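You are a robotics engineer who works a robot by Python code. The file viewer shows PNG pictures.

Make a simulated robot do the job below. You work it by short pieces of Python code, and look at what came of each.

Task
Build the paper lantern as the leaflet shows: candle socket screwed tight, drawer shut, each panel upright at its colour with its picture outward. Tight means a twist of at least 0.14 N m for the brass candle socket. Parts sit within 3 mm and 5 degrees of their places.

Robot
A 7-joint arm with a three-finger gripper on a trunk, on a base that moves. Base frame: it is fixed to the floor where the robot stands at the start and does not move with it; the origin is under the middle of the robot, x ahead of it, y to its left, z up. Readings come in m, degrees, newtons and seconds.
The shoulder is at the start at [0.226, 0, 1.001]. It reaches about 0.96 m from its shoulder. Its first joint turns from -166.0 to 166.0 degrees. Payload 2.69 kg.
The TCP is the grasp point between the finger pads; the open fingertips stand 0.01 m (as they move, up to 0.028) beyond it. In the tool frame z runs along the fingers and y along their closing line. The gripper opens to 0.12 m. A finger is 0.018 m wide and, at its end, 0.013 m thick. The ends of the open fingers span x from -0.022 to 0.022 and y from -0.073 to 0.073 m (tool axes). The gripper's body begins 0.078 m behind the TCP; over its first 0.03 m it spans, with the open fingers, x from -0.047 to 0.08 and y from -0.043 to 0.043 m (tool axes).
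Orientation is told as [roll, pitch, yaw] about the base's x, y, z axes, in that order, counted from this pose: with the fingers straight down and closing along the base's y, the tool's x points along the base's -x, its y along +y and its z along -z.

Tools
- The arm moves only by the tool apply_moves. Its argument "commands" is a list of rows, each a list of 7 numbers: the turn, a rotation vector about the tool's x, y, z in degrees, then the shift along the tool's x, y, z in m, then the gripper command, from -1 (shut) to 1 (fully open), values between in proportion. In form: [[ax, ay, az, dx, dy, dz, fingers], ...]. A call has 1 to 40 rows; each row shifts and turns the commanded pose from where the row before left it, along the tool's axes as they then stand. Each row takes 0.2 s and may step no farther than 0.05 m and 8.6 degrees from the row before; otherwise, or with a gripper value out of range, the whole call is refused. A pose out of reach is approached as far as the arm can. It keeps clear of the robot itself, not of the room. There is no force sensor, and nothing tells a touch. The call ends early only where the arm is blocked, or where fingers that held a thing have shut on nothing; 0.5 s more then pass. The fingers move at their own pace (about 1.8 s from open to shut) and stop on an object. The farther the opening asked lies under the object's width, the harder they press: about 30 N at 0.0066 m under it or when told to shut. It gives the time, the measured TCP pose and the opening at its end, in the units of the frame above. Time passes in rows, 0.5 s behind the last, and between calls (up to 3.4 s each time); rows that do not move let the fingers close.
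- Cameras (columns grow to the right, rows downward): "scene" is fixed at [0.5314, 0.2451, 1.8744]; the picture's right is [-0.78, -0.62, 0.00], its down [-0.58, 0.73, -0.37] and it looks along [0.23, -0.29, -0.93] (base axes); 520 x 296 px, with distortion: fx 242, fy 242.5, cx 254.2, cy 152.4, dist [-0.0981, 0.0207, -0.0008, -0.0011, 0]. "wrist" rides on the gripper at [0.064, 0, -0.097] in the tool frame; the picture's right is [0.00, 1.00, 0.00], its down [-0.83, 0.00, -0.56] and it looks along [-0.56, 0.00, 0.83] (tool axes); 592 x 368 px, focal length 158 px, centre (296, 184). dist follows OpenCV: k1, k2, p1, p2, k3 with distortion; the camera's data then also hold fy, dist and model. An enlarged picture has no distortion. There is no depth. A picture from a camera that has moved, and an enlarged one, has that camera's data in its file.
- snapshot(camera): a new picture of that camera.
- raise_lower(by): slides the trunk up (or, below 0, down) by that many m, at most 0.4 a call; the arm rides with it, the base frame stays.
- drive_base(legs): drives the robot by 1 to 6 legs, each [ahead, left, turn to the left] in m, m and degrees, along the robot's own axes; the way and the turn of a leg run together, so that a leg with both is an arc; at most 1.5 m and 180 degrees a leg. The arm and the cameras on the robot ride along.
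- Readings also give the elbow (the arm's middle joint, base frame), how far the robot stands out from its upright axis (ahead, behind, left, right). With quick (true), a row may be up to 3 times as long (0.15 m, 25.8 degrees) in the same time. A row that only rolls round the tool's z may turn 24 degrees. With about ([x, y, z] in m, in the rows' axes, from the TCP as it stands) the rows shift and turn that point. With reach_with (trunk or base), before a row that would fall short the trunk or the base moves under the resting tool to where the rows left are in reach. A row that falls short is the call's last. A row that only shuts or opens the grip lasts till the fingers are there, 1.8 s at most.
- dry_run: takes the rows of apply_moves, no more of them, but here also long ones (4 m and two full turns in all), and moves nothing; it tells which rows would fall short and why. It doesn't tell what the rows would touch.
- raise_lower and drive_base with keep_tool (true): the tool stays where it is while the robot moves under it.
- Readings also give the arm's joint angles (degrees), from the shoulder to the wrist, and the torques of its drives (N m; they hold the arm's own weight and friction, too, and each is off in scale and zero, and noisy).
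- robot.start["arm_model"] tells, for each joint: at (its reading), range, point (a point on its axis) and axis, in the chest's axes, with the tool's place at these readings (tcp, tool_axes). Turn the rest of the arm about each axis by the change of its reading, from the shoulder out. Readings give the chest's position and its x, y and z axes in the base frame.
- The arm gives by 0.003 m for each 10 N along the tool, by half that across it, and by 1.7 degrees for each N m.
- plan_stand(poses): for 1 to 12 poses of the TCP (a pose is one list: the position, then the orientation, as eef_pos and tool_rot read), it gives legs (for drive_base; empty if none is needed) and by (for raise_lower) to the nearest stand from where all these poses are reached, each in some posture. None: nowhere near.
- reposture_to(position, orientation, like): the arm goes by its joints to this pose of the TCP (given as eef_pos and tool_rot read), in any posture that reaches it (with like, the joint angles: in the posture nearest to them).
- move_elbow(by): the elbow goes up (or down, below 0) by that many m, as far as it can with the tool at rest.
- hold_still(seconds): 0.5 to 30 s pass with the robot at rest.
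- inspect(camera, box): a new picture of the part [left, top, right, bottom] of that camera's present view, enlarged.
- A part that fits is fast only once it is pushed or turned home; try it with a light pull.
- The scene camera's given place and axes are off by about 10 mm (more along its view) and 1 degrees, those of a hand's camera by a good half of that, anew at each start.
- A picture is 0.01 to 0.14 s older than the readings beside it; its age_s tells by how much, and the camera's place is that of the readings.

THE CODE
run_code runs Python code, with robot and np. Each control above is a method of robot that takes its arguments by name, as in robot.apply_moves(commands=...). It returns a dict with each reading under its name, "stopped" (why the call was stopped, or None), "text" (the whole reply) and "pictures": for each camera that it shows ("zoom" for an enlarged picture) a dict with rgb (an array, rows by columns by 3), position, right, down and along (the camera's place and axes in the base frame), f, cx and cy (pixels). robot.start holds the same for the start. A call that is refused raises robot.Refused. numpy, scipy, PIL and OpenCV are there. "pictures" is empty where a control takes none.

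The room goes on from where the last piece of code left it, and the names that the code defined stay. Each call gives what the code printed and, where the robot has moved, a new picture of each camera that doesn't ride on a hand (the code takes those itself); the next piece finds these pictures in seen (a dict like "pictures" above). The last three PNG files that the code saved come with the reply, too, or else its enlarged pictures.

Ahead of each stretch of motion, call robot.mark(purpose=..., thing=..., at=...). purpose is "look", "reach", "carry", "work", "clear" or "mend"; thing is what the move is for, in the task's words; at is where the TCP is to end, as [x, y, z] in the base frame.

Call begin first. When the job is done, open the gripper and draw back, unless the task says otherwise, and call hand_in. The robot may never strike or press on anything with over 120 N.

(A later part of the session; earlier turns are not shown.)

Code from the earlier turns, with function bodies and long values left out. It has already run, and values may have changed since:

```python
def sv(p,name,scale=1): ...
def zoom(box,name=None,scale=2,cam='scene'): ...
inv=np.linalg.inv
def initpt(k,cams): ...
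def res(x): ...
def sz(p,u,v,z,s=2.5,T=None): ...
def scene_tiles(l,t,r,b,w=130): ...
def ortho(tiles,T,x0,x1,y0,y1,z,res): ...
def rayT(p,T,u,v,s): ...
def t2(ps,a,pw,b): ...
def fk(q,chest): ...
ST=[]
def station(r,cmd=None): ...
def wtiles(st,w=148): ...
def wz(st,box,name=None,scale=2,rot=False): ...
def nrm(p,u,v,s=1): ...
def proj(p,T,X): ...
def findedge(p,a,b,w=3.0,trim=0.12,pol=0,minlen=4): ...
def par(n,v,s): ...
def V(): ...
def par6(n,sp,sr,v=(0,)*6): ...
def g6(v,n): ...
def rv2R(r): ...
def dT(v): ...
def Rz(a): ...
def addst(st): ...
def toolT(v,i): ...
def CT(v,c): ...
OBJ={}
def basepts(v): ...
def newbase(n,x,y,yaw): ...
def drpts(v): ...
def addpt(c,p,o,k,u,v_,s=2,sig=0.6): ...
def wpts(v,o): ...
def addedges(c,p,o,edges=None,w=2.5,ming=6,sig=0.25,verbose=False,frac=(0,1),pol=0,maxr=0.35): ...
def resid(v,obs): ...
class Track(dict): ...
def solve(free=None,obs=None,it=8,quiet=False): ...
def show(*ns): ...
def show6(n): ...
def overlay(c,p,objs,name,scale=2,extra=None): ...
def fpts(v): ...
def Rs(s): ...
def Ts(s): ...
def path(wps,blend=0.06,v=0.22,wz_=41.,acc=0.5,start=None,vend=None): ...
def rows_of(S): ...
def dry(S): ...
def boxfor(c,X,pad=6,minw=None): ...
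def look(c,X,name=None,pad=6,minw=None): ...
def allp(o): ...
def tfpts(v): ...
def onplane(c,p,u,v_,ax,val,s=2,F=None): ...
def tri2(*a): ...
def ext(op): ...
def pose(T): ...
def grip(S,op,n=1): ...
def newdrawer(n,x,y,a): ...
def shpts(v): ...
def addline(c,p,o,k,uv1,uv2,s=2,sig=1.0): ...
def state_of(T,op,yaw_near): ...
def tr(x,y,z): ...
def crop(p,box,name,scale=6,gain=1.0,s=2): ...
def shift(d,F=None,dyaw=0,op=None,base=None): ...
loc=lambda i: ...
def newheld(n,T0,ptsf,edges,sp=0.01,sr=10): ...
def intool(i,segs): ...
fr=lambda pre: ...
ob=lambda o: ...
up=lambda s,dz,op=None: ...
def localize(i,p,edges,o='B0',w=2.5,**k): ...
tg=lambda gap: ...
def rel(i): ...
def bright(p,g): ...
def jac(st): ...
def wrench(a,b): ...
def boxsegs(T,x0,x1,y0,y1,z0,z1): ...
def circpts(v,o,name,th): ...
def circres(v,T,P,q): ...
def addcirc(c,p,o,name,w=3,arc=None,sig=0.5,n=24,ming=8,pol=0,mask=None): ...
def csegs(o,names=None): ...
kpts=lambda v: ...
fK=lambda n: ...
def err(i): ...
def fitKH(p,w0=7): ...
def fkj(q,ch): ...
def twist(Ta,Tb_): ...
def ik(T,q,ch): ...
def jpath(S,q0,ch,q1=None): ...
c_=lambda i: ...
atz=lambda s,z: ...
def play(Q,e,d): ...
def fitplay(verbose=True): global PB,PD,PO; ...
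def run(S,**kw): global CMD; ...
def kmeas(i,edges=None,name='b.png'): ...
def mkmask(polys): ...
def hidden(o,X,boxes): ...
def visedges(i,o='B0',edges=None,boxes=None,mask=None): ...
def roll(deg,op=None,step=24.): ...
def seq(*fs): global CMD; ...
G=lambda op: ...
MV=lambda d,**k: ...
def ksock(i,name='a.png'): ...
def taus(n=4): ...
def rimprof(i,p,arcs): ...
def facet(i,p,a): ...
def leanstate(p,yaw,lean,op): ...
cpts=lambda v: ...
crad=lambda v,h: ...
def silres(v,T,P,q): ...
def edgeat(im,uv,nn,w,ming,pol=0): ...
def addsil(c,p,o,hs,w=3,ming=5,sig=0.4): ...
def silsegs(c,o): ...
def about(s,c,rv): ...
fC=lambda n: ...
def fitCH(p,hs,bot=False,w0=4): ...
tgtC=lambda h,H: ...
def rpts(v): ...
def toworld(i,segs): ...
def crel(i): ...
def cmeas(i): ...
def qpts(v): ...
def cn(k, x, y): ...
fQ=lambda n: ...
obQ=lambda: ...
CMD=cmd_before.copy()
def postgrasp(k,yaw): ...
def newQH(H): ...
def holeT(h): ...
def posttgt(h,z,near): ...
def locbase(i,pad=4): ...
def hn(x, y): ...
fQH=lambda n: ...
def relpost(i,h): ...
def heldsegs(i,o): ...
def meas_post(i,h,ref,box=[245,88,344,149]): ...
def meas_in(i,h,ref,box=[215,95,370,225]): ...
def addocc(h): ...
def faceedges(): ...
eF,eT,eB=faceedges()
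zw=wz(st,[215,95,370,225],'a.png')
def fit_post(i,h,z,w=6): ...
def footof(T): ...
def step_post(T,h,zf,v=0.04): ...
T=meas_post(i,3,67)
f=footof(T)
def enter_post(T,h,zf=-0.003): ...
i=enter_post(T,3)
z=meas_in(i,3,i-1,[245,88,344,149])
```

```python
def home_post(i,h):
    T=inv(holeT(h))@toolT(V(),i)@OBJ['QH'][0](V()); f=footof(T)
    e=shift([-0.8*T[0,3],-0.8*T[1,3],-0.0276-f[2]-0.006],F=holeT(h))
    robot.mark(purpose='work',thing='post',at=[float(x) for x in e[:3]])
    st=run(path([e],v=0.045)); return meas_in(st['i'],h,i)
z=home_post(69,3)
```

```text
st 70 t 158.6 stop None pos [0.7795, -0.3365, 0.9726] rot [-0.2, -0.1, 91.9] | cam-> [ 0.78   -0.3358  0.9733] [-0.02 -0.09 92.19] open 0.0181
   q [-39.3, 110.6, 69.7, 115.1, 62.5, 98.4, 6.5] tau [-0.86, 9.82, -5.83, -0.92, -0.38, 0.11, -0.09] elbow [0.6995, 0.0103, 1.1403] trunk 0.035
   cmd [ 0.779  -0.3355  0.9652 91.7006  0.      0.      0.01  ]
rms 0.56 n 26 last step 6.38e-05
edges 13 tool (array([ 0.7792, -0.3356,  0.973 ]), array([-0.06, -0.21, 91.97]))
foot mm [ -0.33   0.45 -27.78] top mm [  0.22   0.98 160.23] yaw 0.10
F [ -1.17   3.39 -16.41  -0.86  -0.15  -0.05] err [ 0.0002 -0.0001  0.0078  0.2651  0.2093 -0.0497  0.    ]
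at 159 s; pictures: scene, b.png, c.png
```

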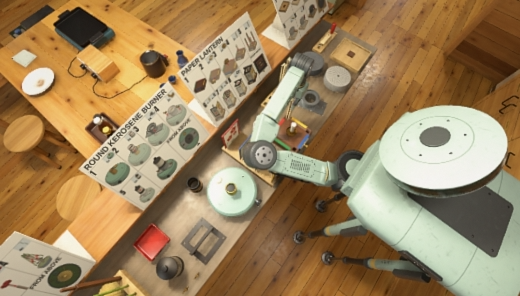

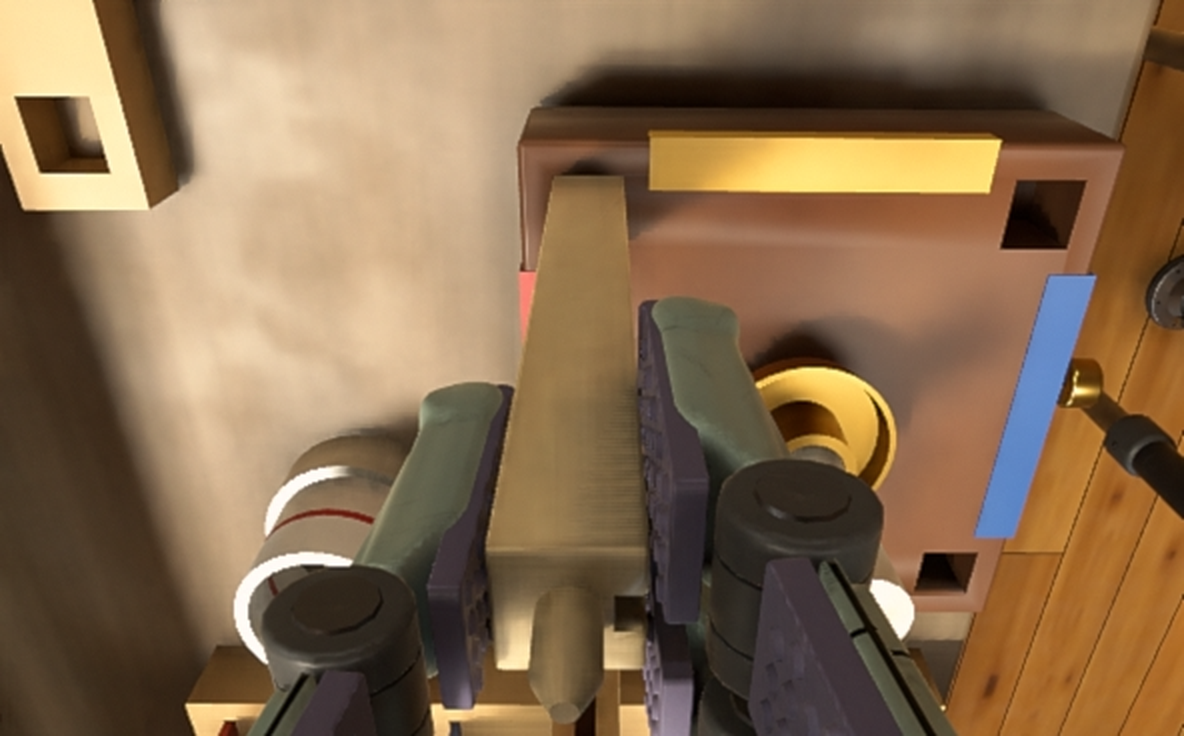

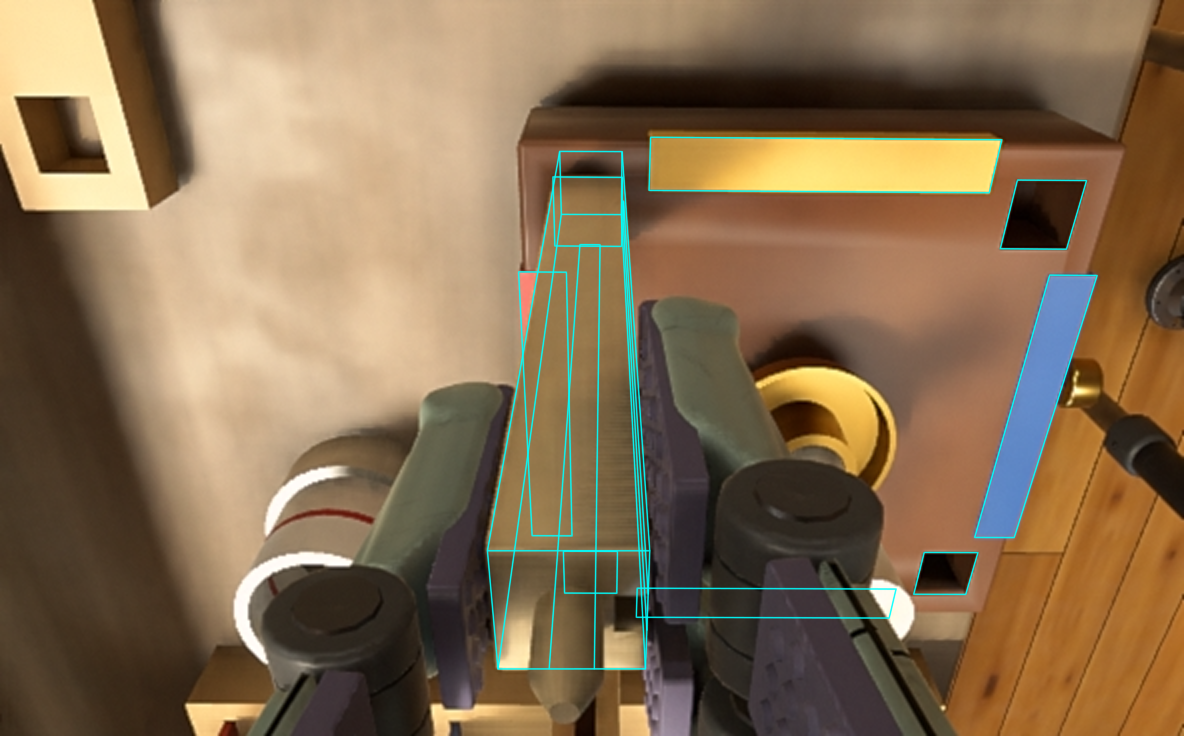

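```python
robot.mark(purpose='clear',thing='post',at=[float(CMD[0]),float(CMD[1]),float(CMD[2]+0.004)])
st=run(seq(MV([0,0,0.004]),G(0.036))); addocc(3)
e=postgrasp(4,90); e[0]-=0.001; print(e)
S=path([shift([0,-0.035,0.045]),shift([-0.04,0.0,0.078],base=e),up(e,0.066),e],blend=[0.04,0.04,0.025,0.02]); dry(S); print(S[:,:3])
robot.mark(purpose='reach',thing='post',at=[float(x) for x in e[:3]])
st=run(S); i=st['i']
z=wz(st,[215,95,370,225],'b.png'); overlay(i,z,['Q4','R'],'c.png'); sv(st['w'],'a.png',2)
```

```text
st 71 t 159.5 stop None pos [0.7792, -0.3349, 0.9717] rot [-0.1, -0.1, 91.9] | cam-> [ 0.7806 -0.3349  0.9716] [ 0.06 -0.1  92.11] open 0.0365
   q [-39.4, 110.6, 69.7, 115.3, 62.5, 98.4, 6.5] tau [-0.82, 13.7, -10.37, -4.12, 0.01, 0.24, -0.11] elbow [0.6953, 0.0099, 1.139] trunk 0.035
   cmd [ 0.779  -0.3355  0.9692 91.7006  0.      0.      0.036 ]
[ 0.9305 -0.5281  0.9582 91.8192  0.      0.      0.036 ]
11 rows: every row is in reach
[[ 0.779  -0.3355  0.9692]
 [ 0.779  -0.3406  0.9758]
 [ 0.7791 -0.356   0.9953]
 [ 0.791  -0.3861  1.0149]
 [ 0.8132 -0.4188  1.021 ]
 [ 0.8362 -0.4513  1.0255]
 [ 0.8592 -0.4838  1.03  ]
 [ 0.8839 -0.515   1.0336]
 [ 0.9189 -0.5281  1.0263]
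 [ 0.9305 -0.5281  0.9913]
 [ 0.9305 -0.5281  0.9665]
 [ 0.9305 -0.5281  0.9582]]
st 72 t 162.1 stop None pos [0.9323, -0.5277, 0.9606] rot [-0.1, -0.2, 91.9] | cam-> [ 0.931  -0.5276  0.959 ] [ 0.06 -0.04 92.2 ] open 0.0365
   q [1.6, 109.7, 88.8, 62.5, 73.0, 100.1, 22.4] tau [-0.33, 22.27, -10.09, -2.84, -0.01, 0.05, -0.14] elbow [0.7558, -0.2215, 1.1206] trunk 0.035
   cmd [ 0.9305 -0.5281  0.9582 91.8192  0.      0.      0.036 ]
at 162 s; pictures: scene, b.png, c.png, a.png
```

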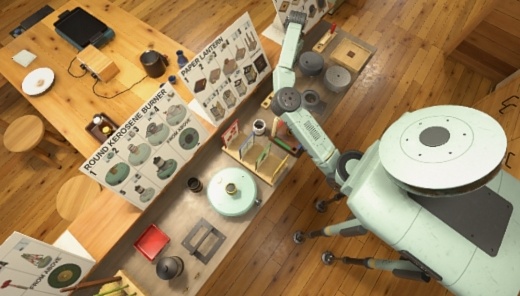

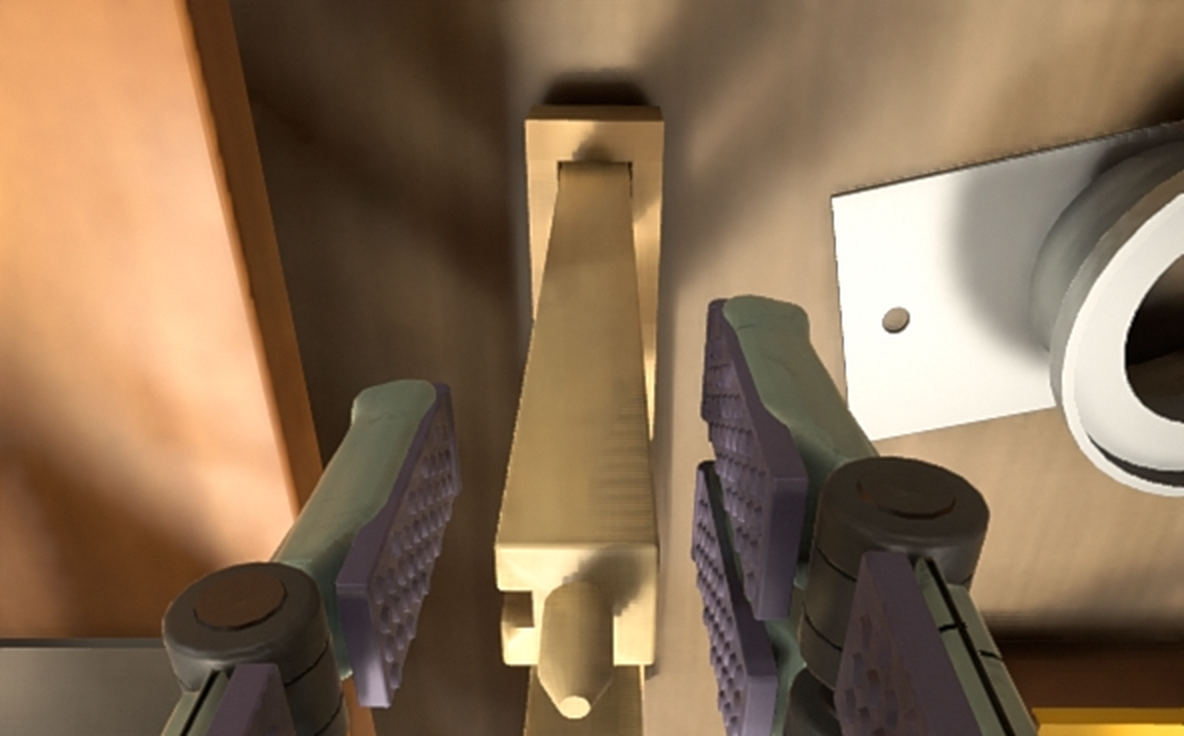

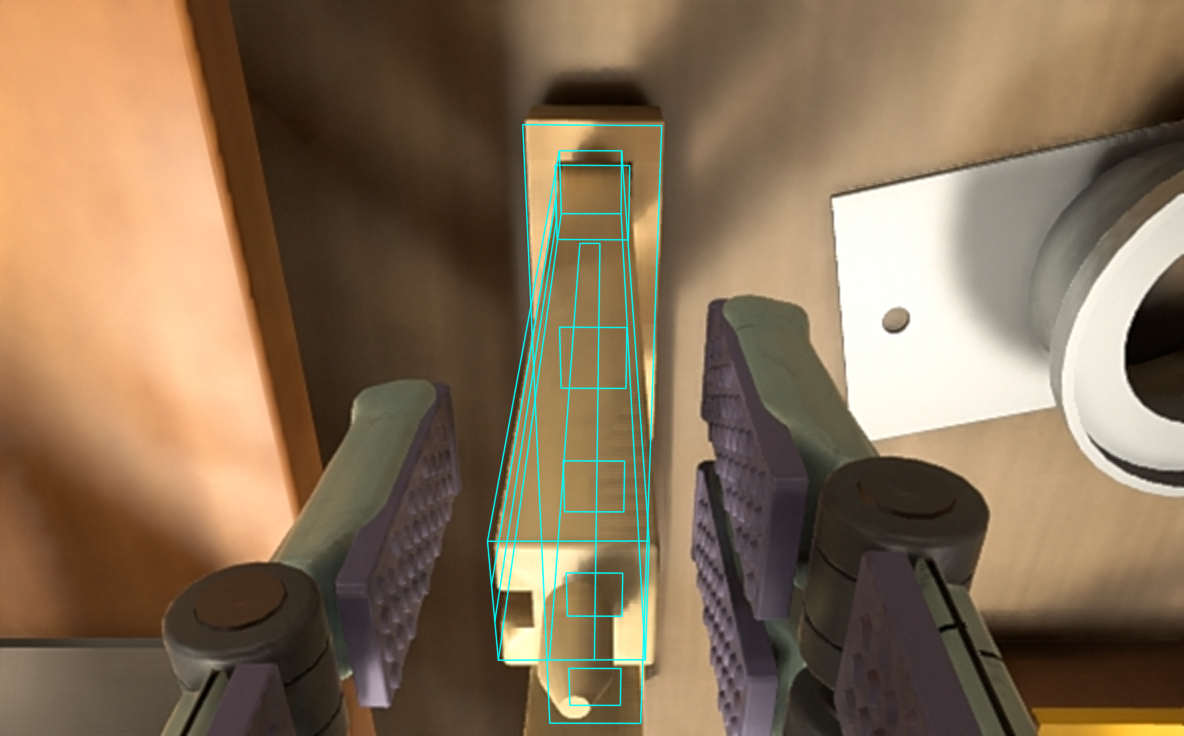

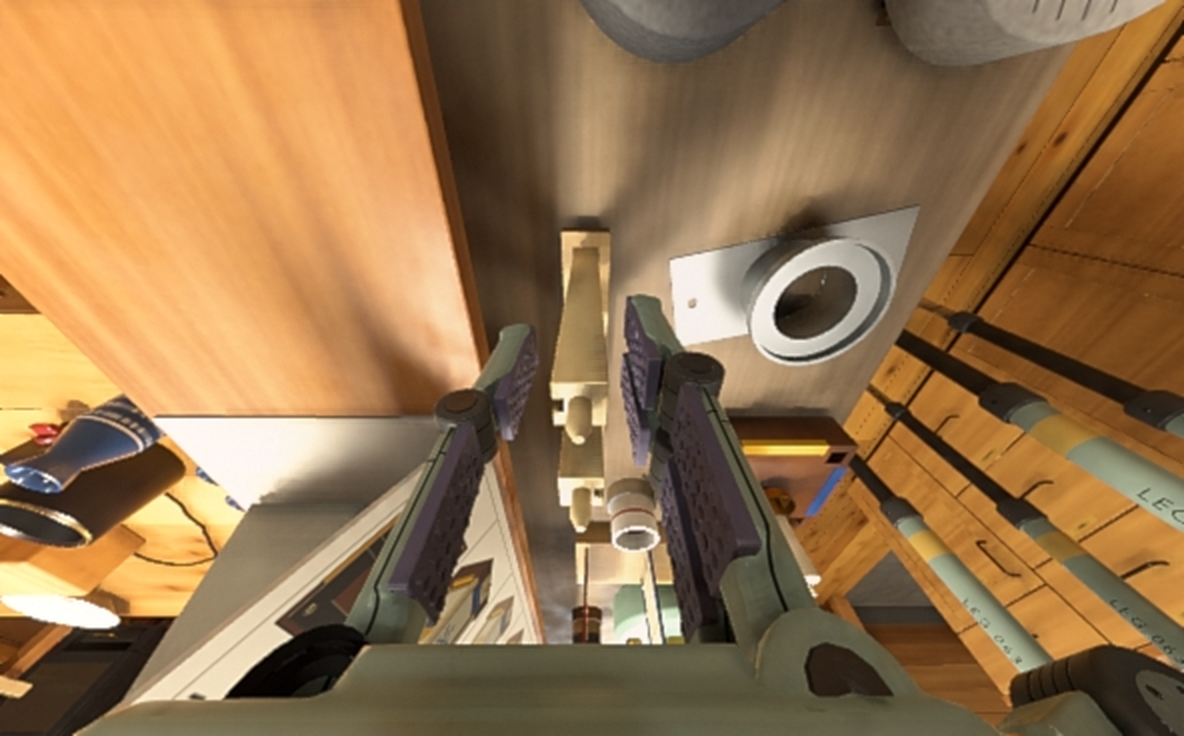

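```python
zp72=zoom([215,118,302,186],'a.png',2)
st=run(seq(MV([-0.001,0,0],op=0.030),G(0.010))); i=st['i']
z=wz(st,[215,95,370,225],'b.png')
H=inv(toolT(V(),i))@OBJ['Q4'][0](V()); print(H)
newQH(H); overlay('T',z,['QH'],'c.png'); eF,eT,eB=faceedges(); print(eF)
```

```text
st 73 t 162.9 stop None pos [0.9311, -0.5288, 0.9601] rot [-0.1, -0.1, 91.9] | cam-> [ 0.9316 -0.5293  0.96  ] [ 0.01 -0.1  92.06] open 0.0182
   q [1.6, 109.7, 88.8, 62.6, 72.9, 100.0, 22.2] tau [-0.5, 22.08, -10.26, -2.57, 0.03, 0.12, -0.18] elbow [0.7558, -0.2215, 1.1206] trunk 0.035
   cmd [ 0.9295 -0.5281  0.9582 91.8192  0.      0.      0.01  ]
[[-0.0036 -1.     -0.0023 -0.0009]
 [-1.      0.0036  0.0018 -0.0002]
 [-0.0018  0.0023 -1.     -0.0113]
 [ 0.      0.      0.      1.    ]]
[('t+-', 'b+-', (0.35, 1)), ('t--', 'b--', (0.35, 1)), ('b+-', 'b--')]
at 163 s; pictures: scene, a.png, b.png, c.png
```

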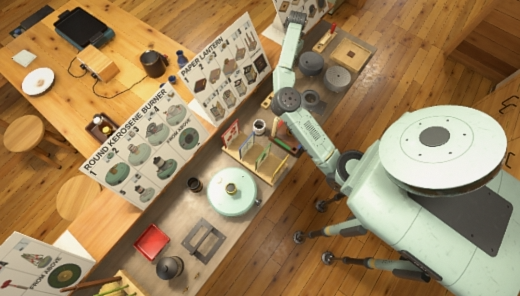

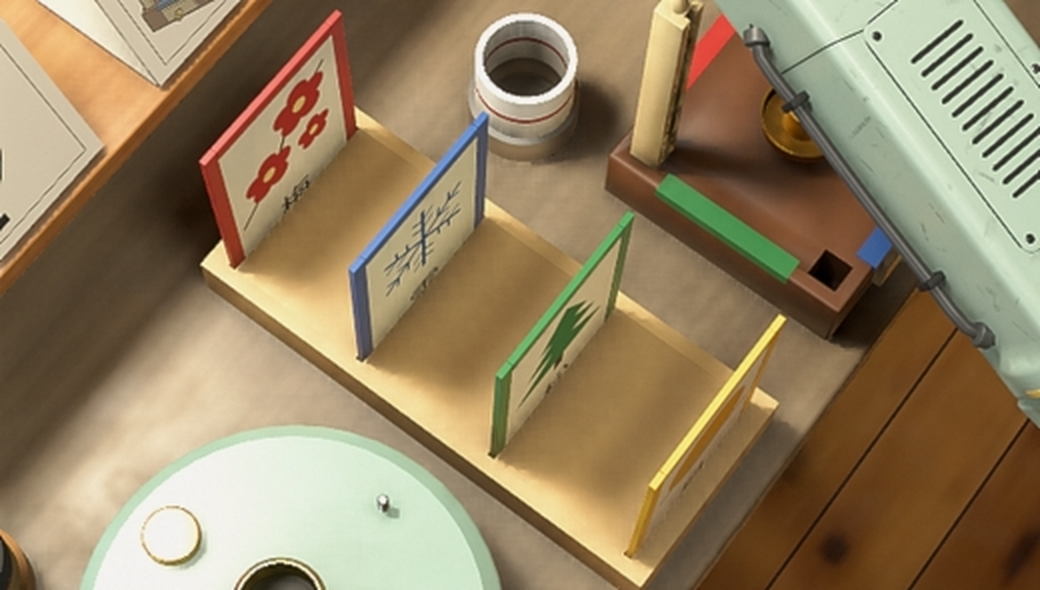

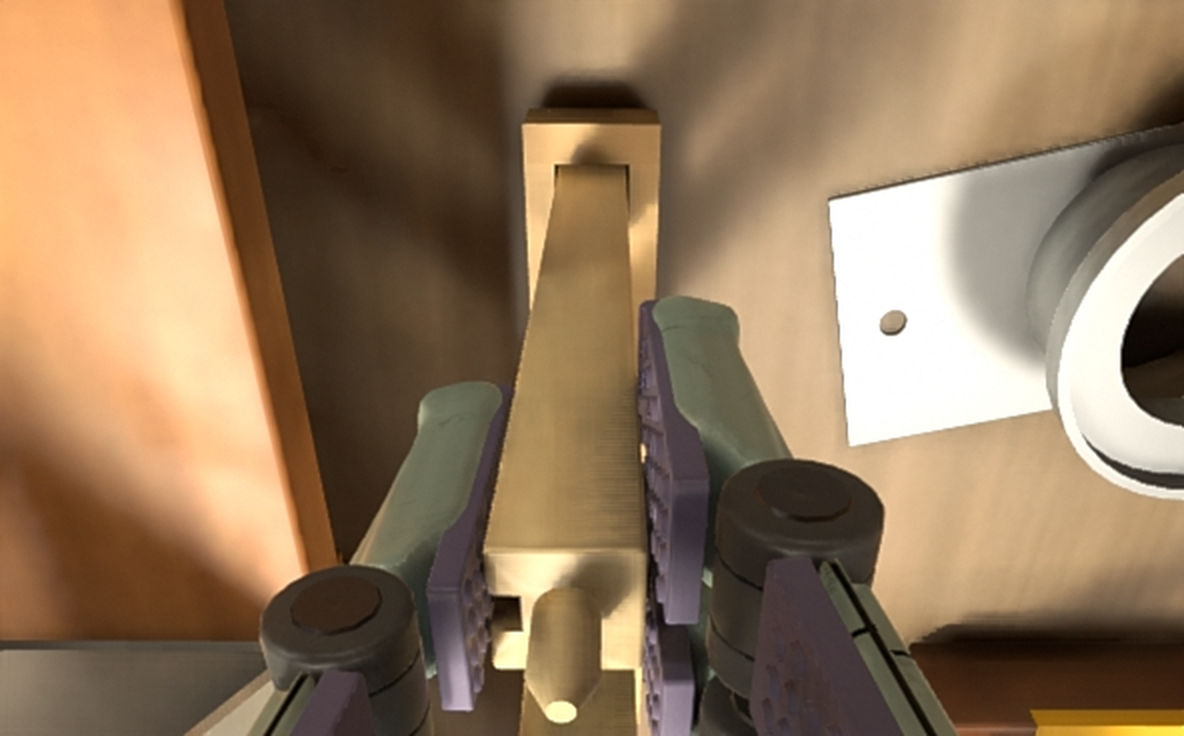

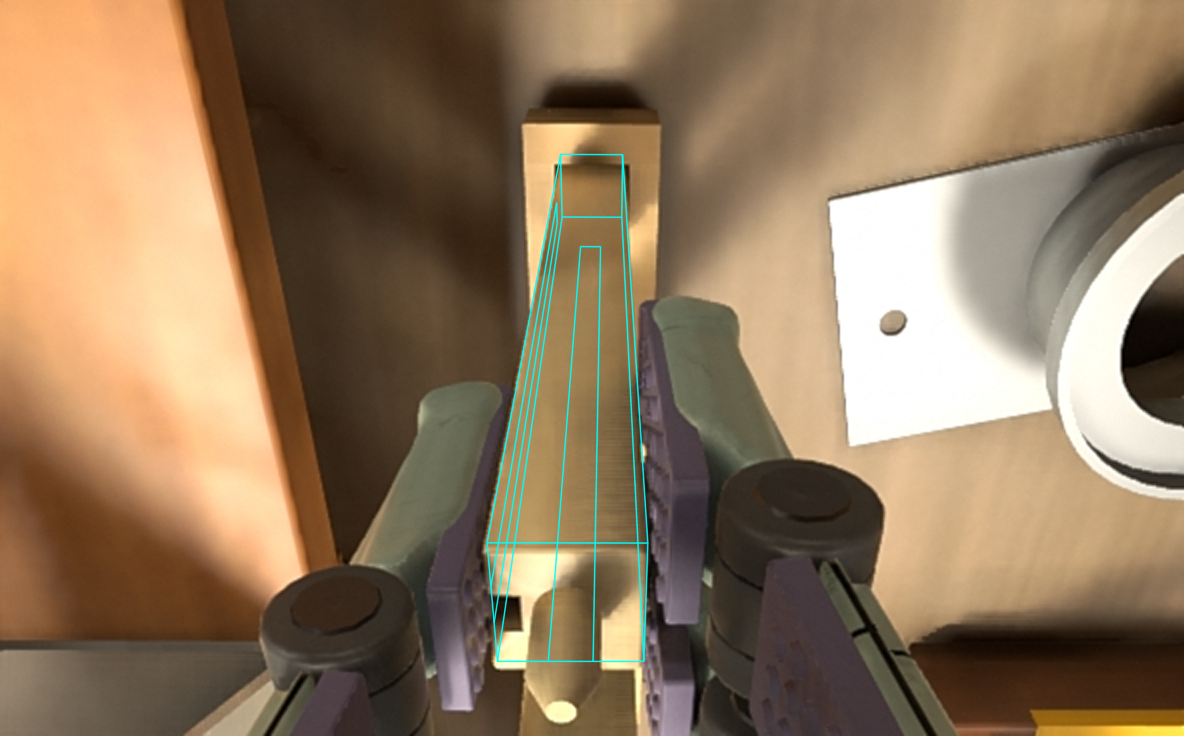

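```python
H[2,3]=-0.0122; newQH(H); addpt('T',z,'QH','tip',561,712)
e=posttgt(1,0.008,0)-np.r_[0.0007,0,0.002,0.25,0,0,0]; print(e)
m=np.r_[0.660,-0.375,1.034,25,0,0,0.01]
S=path([up(CMD,0.076),m,up(e,0.018),e],blend=[0.04,0.07,0.015,0.01],v=[0.12,0.22,0.2,0.08]); dry(S); print(S[:,:4])
robot.mark(purpose='carry',thing='post',at=[float(x) for x in e[:3]])
st=run(S); i=st['i']
p=locbase(i); zw=wz(st,[215,95,370,225],'a.png'); z=wz(st,[245,88,344,149],'b.png'); T=fit_post(i,1,z)
```

```text
[ 0.6554 -0.2196  1.0071  1.6006  0.      0.      0.01  ]
17 rows: every row is in reach
[[ 0.9295 -0.5281  0.9582 91.8192]
 [ 0.9295 -0.5281  0.9674 91.8192]
 [ 0.9295 -0.5281  0.9898 91.8192]
 [ 0.9269 -0.5266  1.0142 91.1661]
 [ 0.9051 -0.5143  1.0332 85.7591]
 [ 0.8734 -0.4962  1.0342 77.8994]
 [ 0.8417 -0.4782  1.0341 70.0387]
 [ 0.81   -0.4602  1.0341 62.178 ]
 [ 0.7783 -0.4422  1.0341 54.3173]
 [ 0.7466 -0.4242  1.0341 46.4566]
 [ 0.7149 -0.406   1.034  38.5959]
 [ 0.6874 -0.3833  1.0336 30.7352]
 [ 0.6675 -0.3519  1.0324 22.8772]
 [ 0.6585 -0.3142  1.0305 15.8918]
 [ 0.6571 -0.276   1.0283 10.0844]
 [ 0.656  -0.2384  1.0262  4.4349]
 [ 0.6554 -0.2196  1.016   1.6006]
 [ 0.6554 -0.2196  1.0071  1.6006]]
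st 74 t 166.7 stop None pos [0.6551, -0.2179, 1.0099] rot [0.2, 0.1, 1.3] | cam-> [ 0.6544 -0.2185  1.0098] [ 0.24 -0.06  1.64] open 0.0182
   q [-65.0, 107.7, 47.3, 134.7, 46.3, 104.5, 96.2] tau [-0.99, 10.14, -7.26, -4.94, 0.02, 0.09, -0.11] elbow [0.5836, 0.1169, 1.1338] trunk 0.035
   cmd [ 0.6554 -0.2196  1.0071  1.6006  0.      0.      0.01  ]
rms 0.87 n 24 last step 0.00235
edges 12 tool (array([ 0.6549, -0.2181,  1.0095]), array([0.26, 0.05, 1.4 ]))
rms 0.47 n 8 last step 3.18e-05
rms 0.50 n 8 last step 3.26e-05
3 edges; inhand [ 0.15 -0.12  0.36 -0.13  0.21  0.07]
foot mm [-2.86 -1.87  8.81] top mm [ -1.34  -1.29 196.81] yaw -0.38
at 167 s; pictures: scene, a.png, b.png, c.png
```

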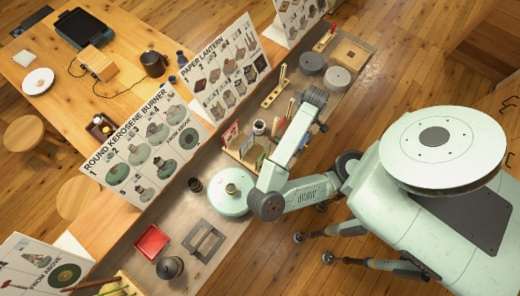

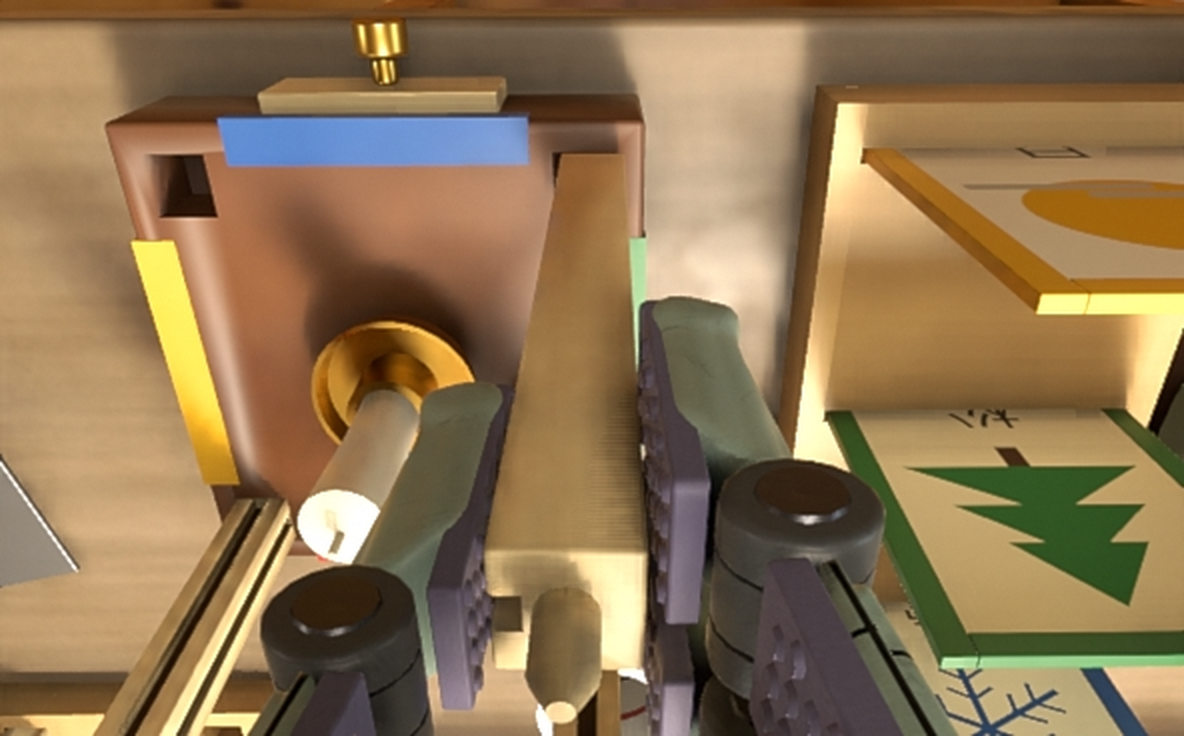

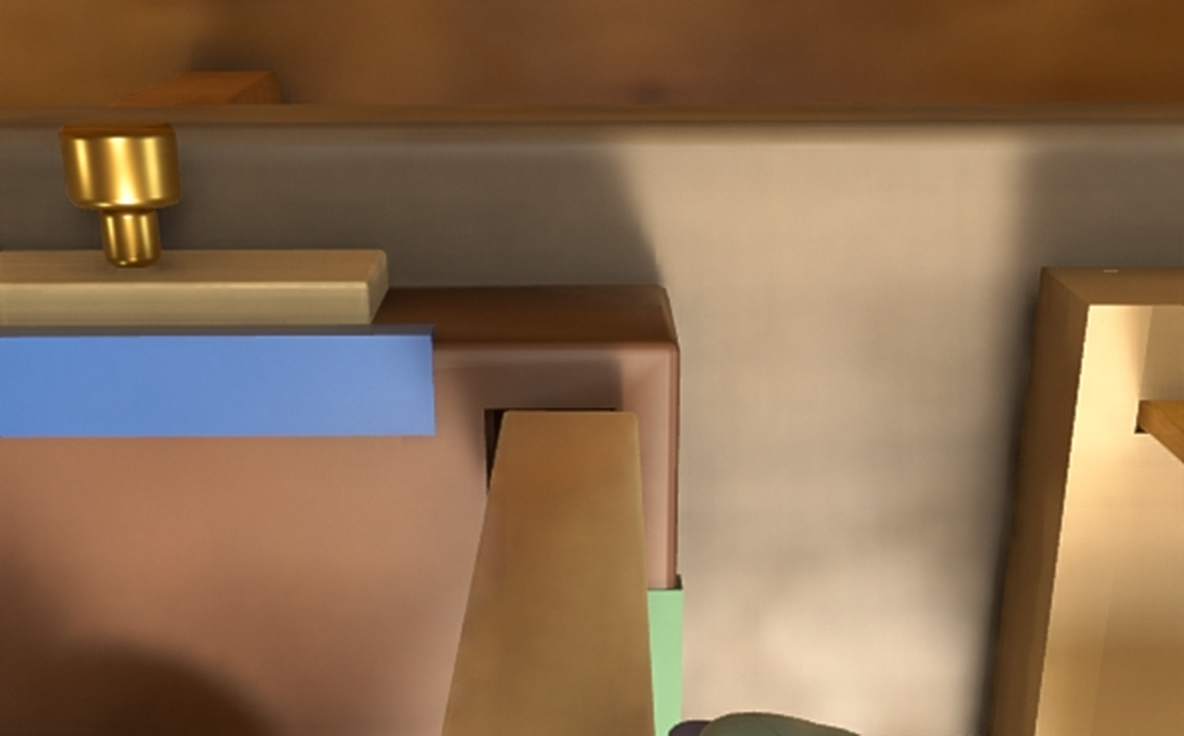

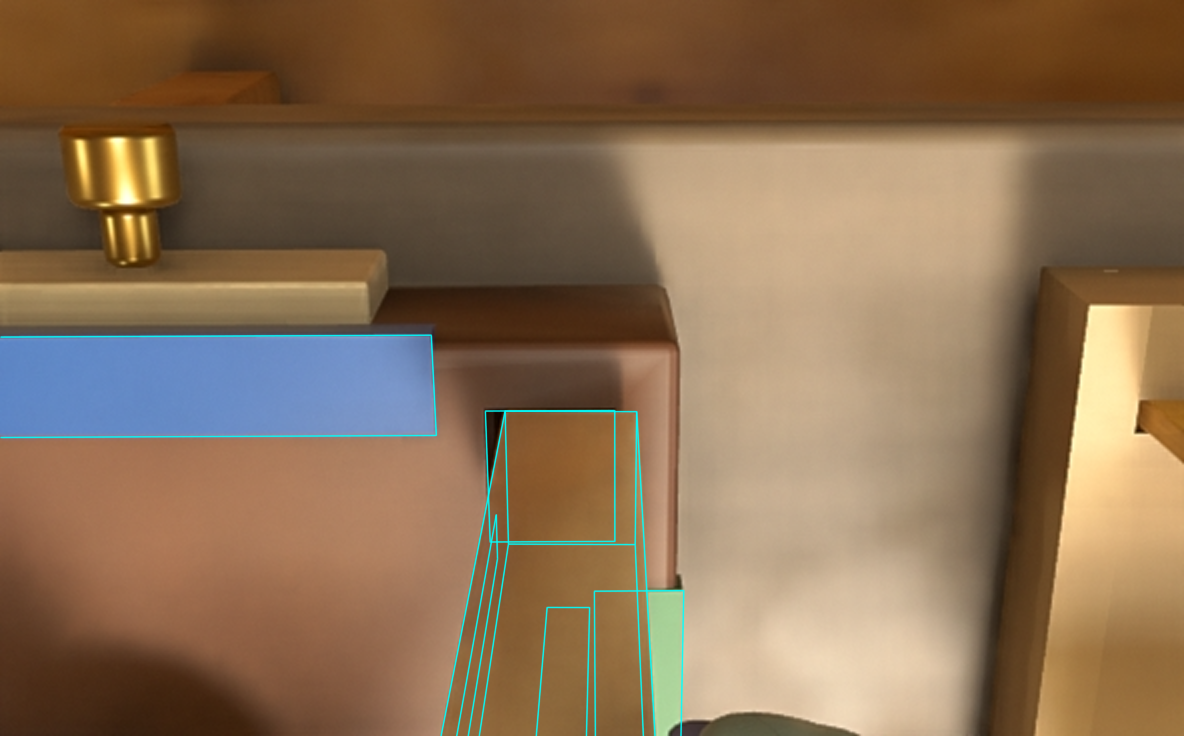

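```python
pp74=wz(ST[74],[310,95,500,290],'a.png')
i=step_post(T,1,0.0015); T=meas_post(i,1,74)
```

```text
st 75 t 167.6 stop None pos [0.6562, -0.2213, 1.0014] rot [0.3, 0.0, 1.9] | cam-> [ 0.6577 -0.222   1.0017] [ 0.21 -0.01  2.08] open 0.0182
   q [-64.5, 107.5, 48.7, 135.3, 47.4, 103.5, 95.5] tau [-0.18, 9.97, -7.53, -5.26, 0.0, 0.14, -0.19] elbow [0.5889, 0.1169, 1.1302] trunk 0.035
   cmd [ 0.6574 -0.2224  0.9998  1.9848  0.      0.      0.01  ]
rms 0.89 n 24 last step 0.00223
edges 12 tool (array([ 0.6572, -0.2213,  1.0016]), array([ 0.31, -0.06,  1.99]))
rms 0.49 n 8 last step 3.47e-05
3 edges; inhand [ 0.18 -0.07  0.3  -0.16  0.21 -0.06]
foot mm [0.29 0.59 0.84] top mm [  1.99   0.94 188.84] yaw 0.07
F [ 0.56 -2.37  1.89  0.59  0.18  0.08]
at 168 s; pictures: scene, a.png, b.png, c.png
```

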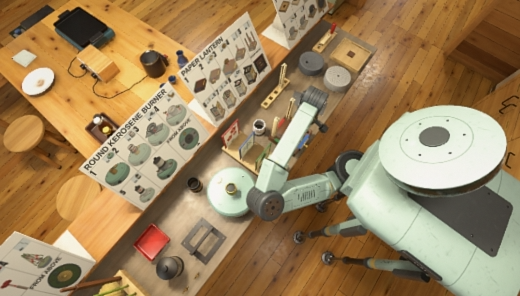

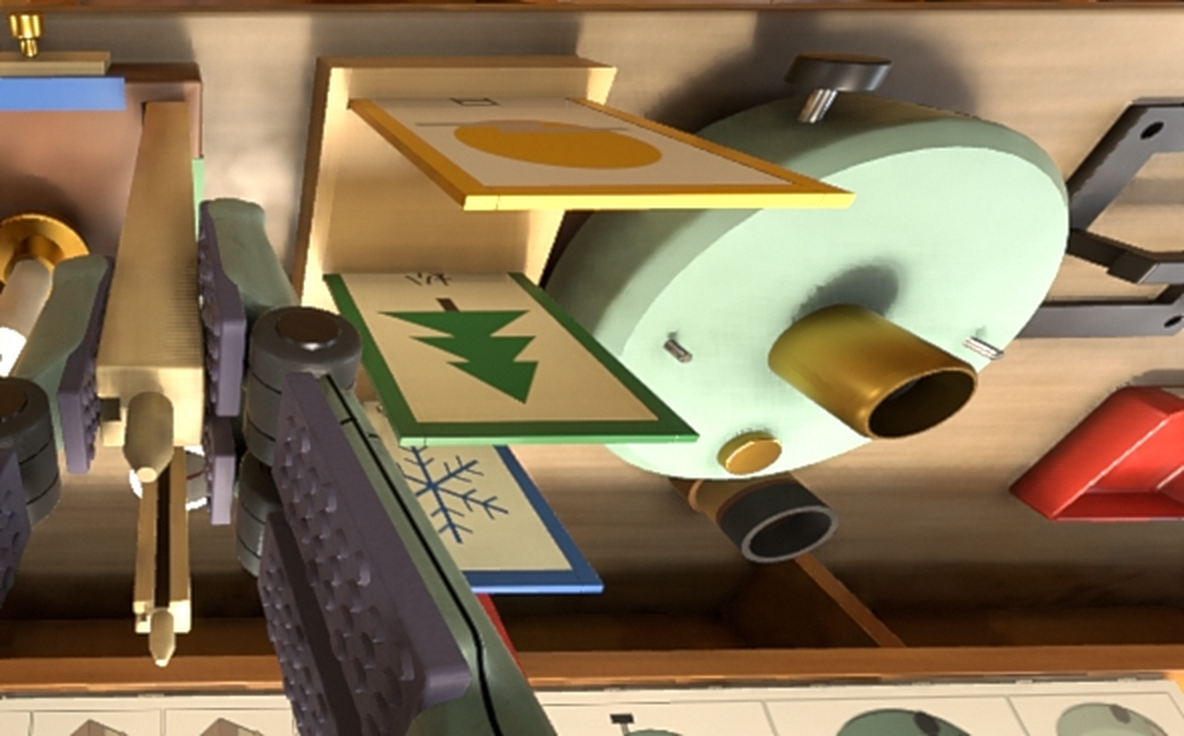

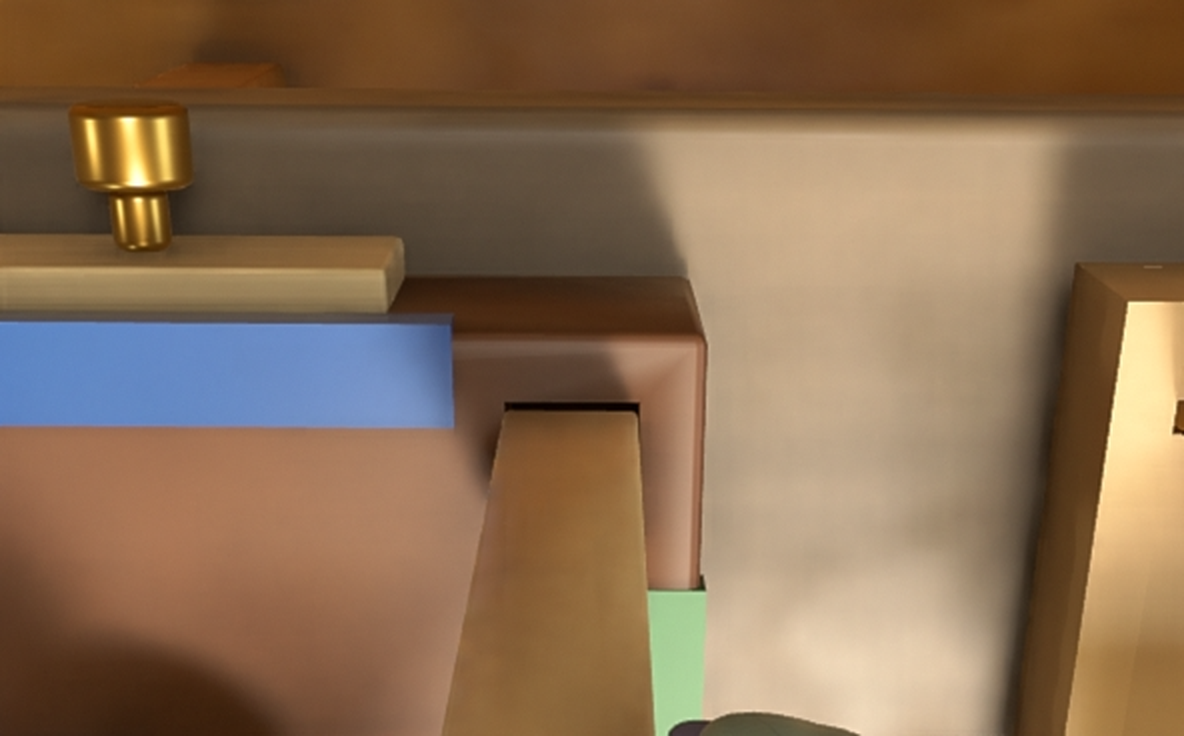

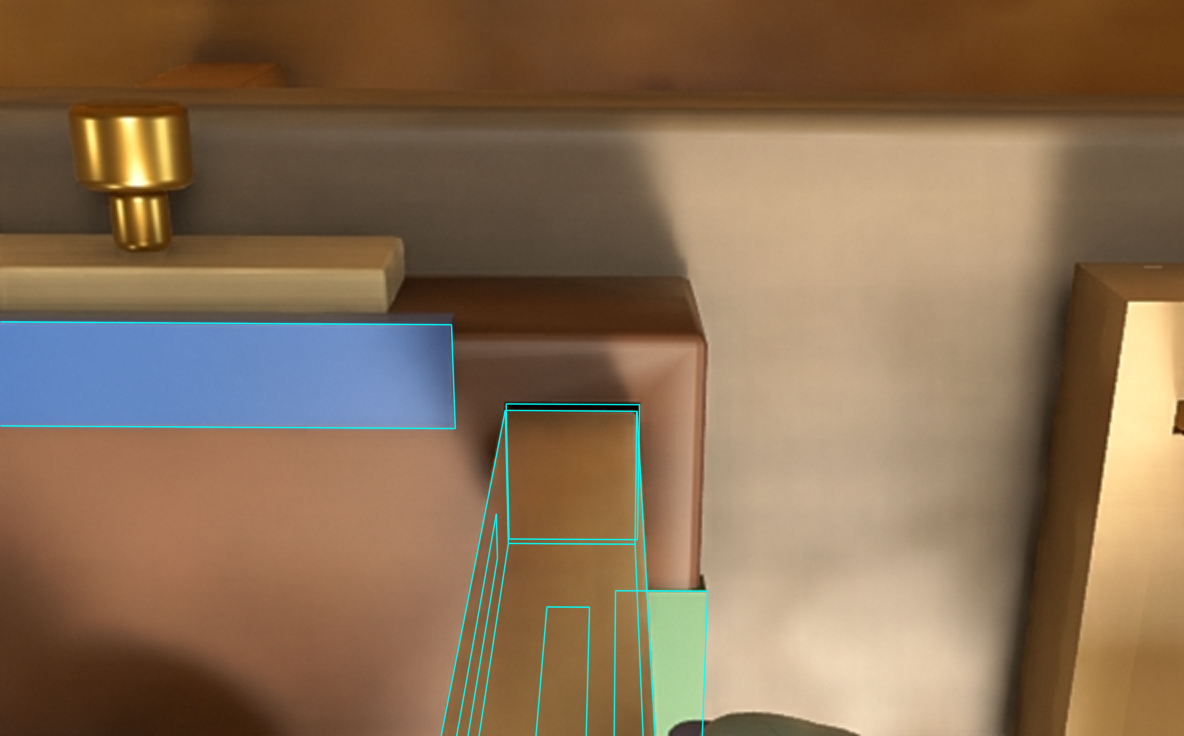

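```python
T2=T.copy(); T2[1,3]+=0.00015
i=enter_post(T2,1); z=meas_in(i,1,i-1,[245,88,344,149])
```

```text
st 76 t 168.4 stop None pos [0.6575, -0.223, 0.999] rot [0.5, 0.0, 1.9] | cam-> [ 0.6568 -0.221   0.999 ] [ 0.35 -0.03  2.17] open 0.0182
   q [-64.5, 107.3, 49.0, 135.8, 47.7, 103.3, 95.2] tau [-0.05, 10.91, -7.28, -5.47, 0.0, 0.08, -0.24] elbow [0.5908, 0.1153, 1.1276] trunk 0.035
   cmd [ 0.6567 -0.2222  0.9959  1.9848  0.      0.      0.01  ]
rms 0.53 n 22 last step 3.93e-05
edges 11 tool (array([ 0.6566, -0.2218,  0.9987]), array([0.5 , 0.02, 1.97]))
foot mm [ 0.19 -0.29 -2.1 ] top mm [  2.52   0.32 185.89] yaw 0.05
F [ 1.1  -2.17  0.54  0.46  0.26  0.05] err [-0.0001  0.0003  0.0027 -0.0199  0.4966  0.0365  0.    ]
at 168 s; pictures: scene, b.png, c.png
```

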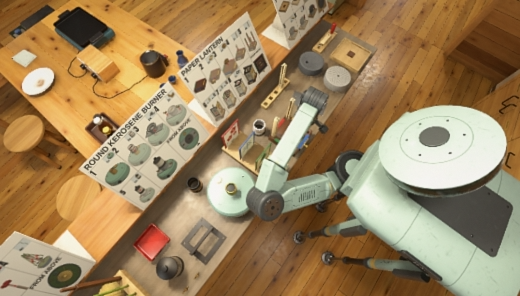

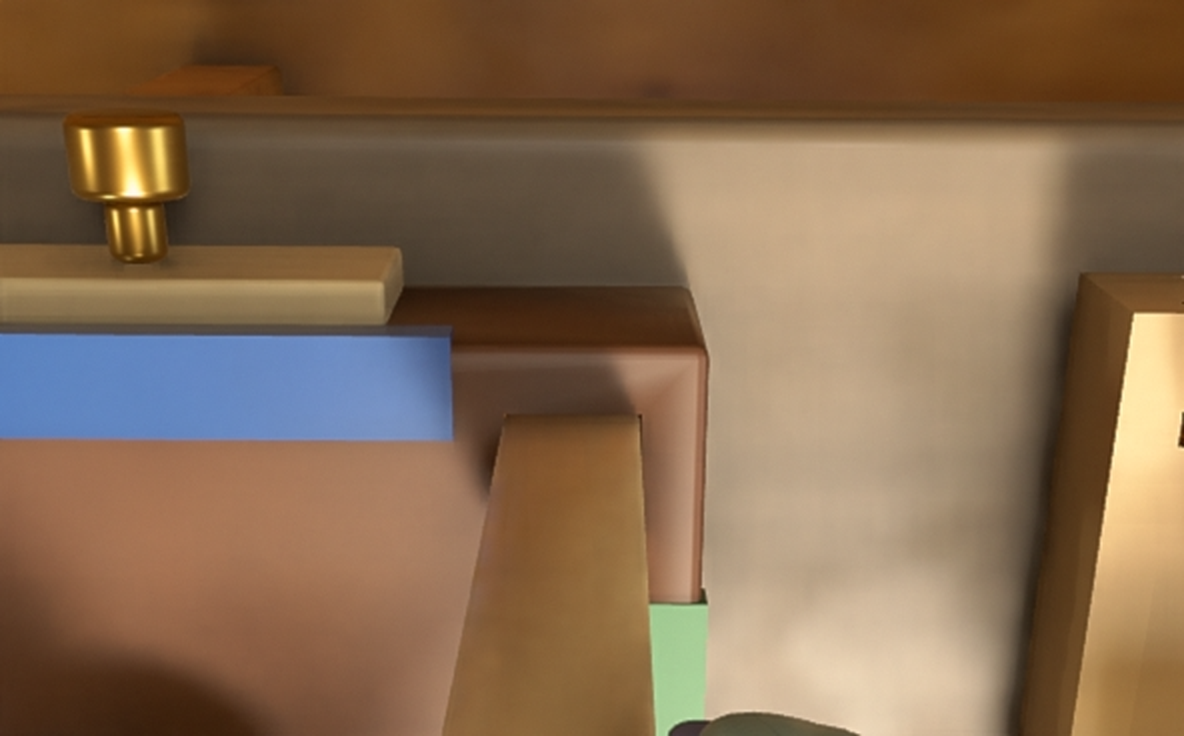

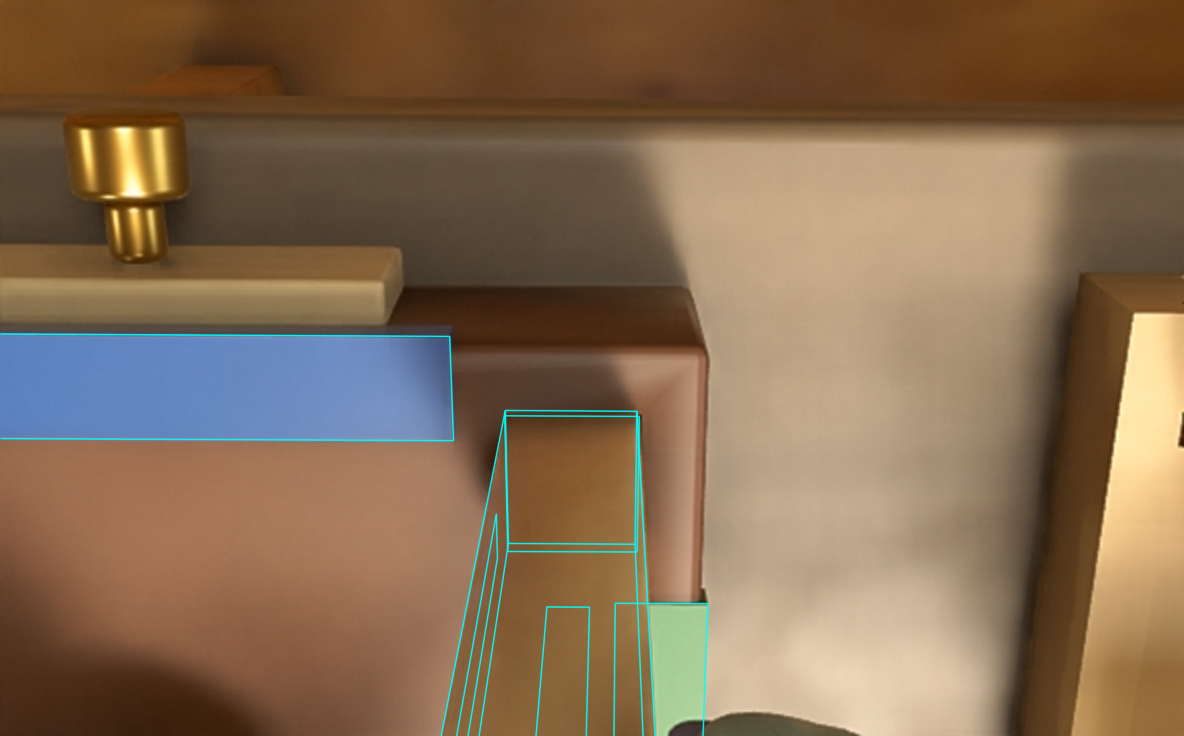

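```python
def home_post(i,h):
    er=err(i); er[2]=0.002
    e=posttgt(h,-0.0276-0.0055,CMD[3])-er
    robot.mark(purpose='work',thing='post',at=[float(x) for x in e[:3]])
    st=run(path([up(e,0.02),e],v=0.045)); return meas_in(st['i'],h,i)
z=home_post(76,1)
```

```text
st 77 t 169.5 stop None pos [0.6567, -0.2192, 0.9736] rot [-0.6, -0.2, 2.0] | cam-> [ 0.6566 -0.2188  0.9737] [-0.68 -0.17  2.19] open 0.0182
   q [-65.4, 104.3, 51.6, 138.9, 50.9, 101.4, 95.1] tau [-0.46, 9.23, -4.46, -2.15, 0.46, 0.03, -0.15] elbow [0.5872, 0.1246, 1.1092] trunk 0.035
   cmd [ 0.6563 -0.2198  0.9657  1.9342 -0.7057 -0.2076  0.01  ]
rms 0.89 n 24 last step 0.00209
edges 12 tool (array([ 0.6567, -0.2192,  0.9736]), array([-0.66, -0.15,  2.02]))
foot mm [  1.08   0.42 -27.2 ] top mm [ -0.38   0.46 160.8 ] yaw 0.10
F [ -0.75   2.93 -15.65  -0.73  -0.67  -0.08] err [0.0004 0.0006 0.0079 0.0839 0.0513 0.0336 0.    ]
at 170 s; pictures: scene, b.png, c.png
```

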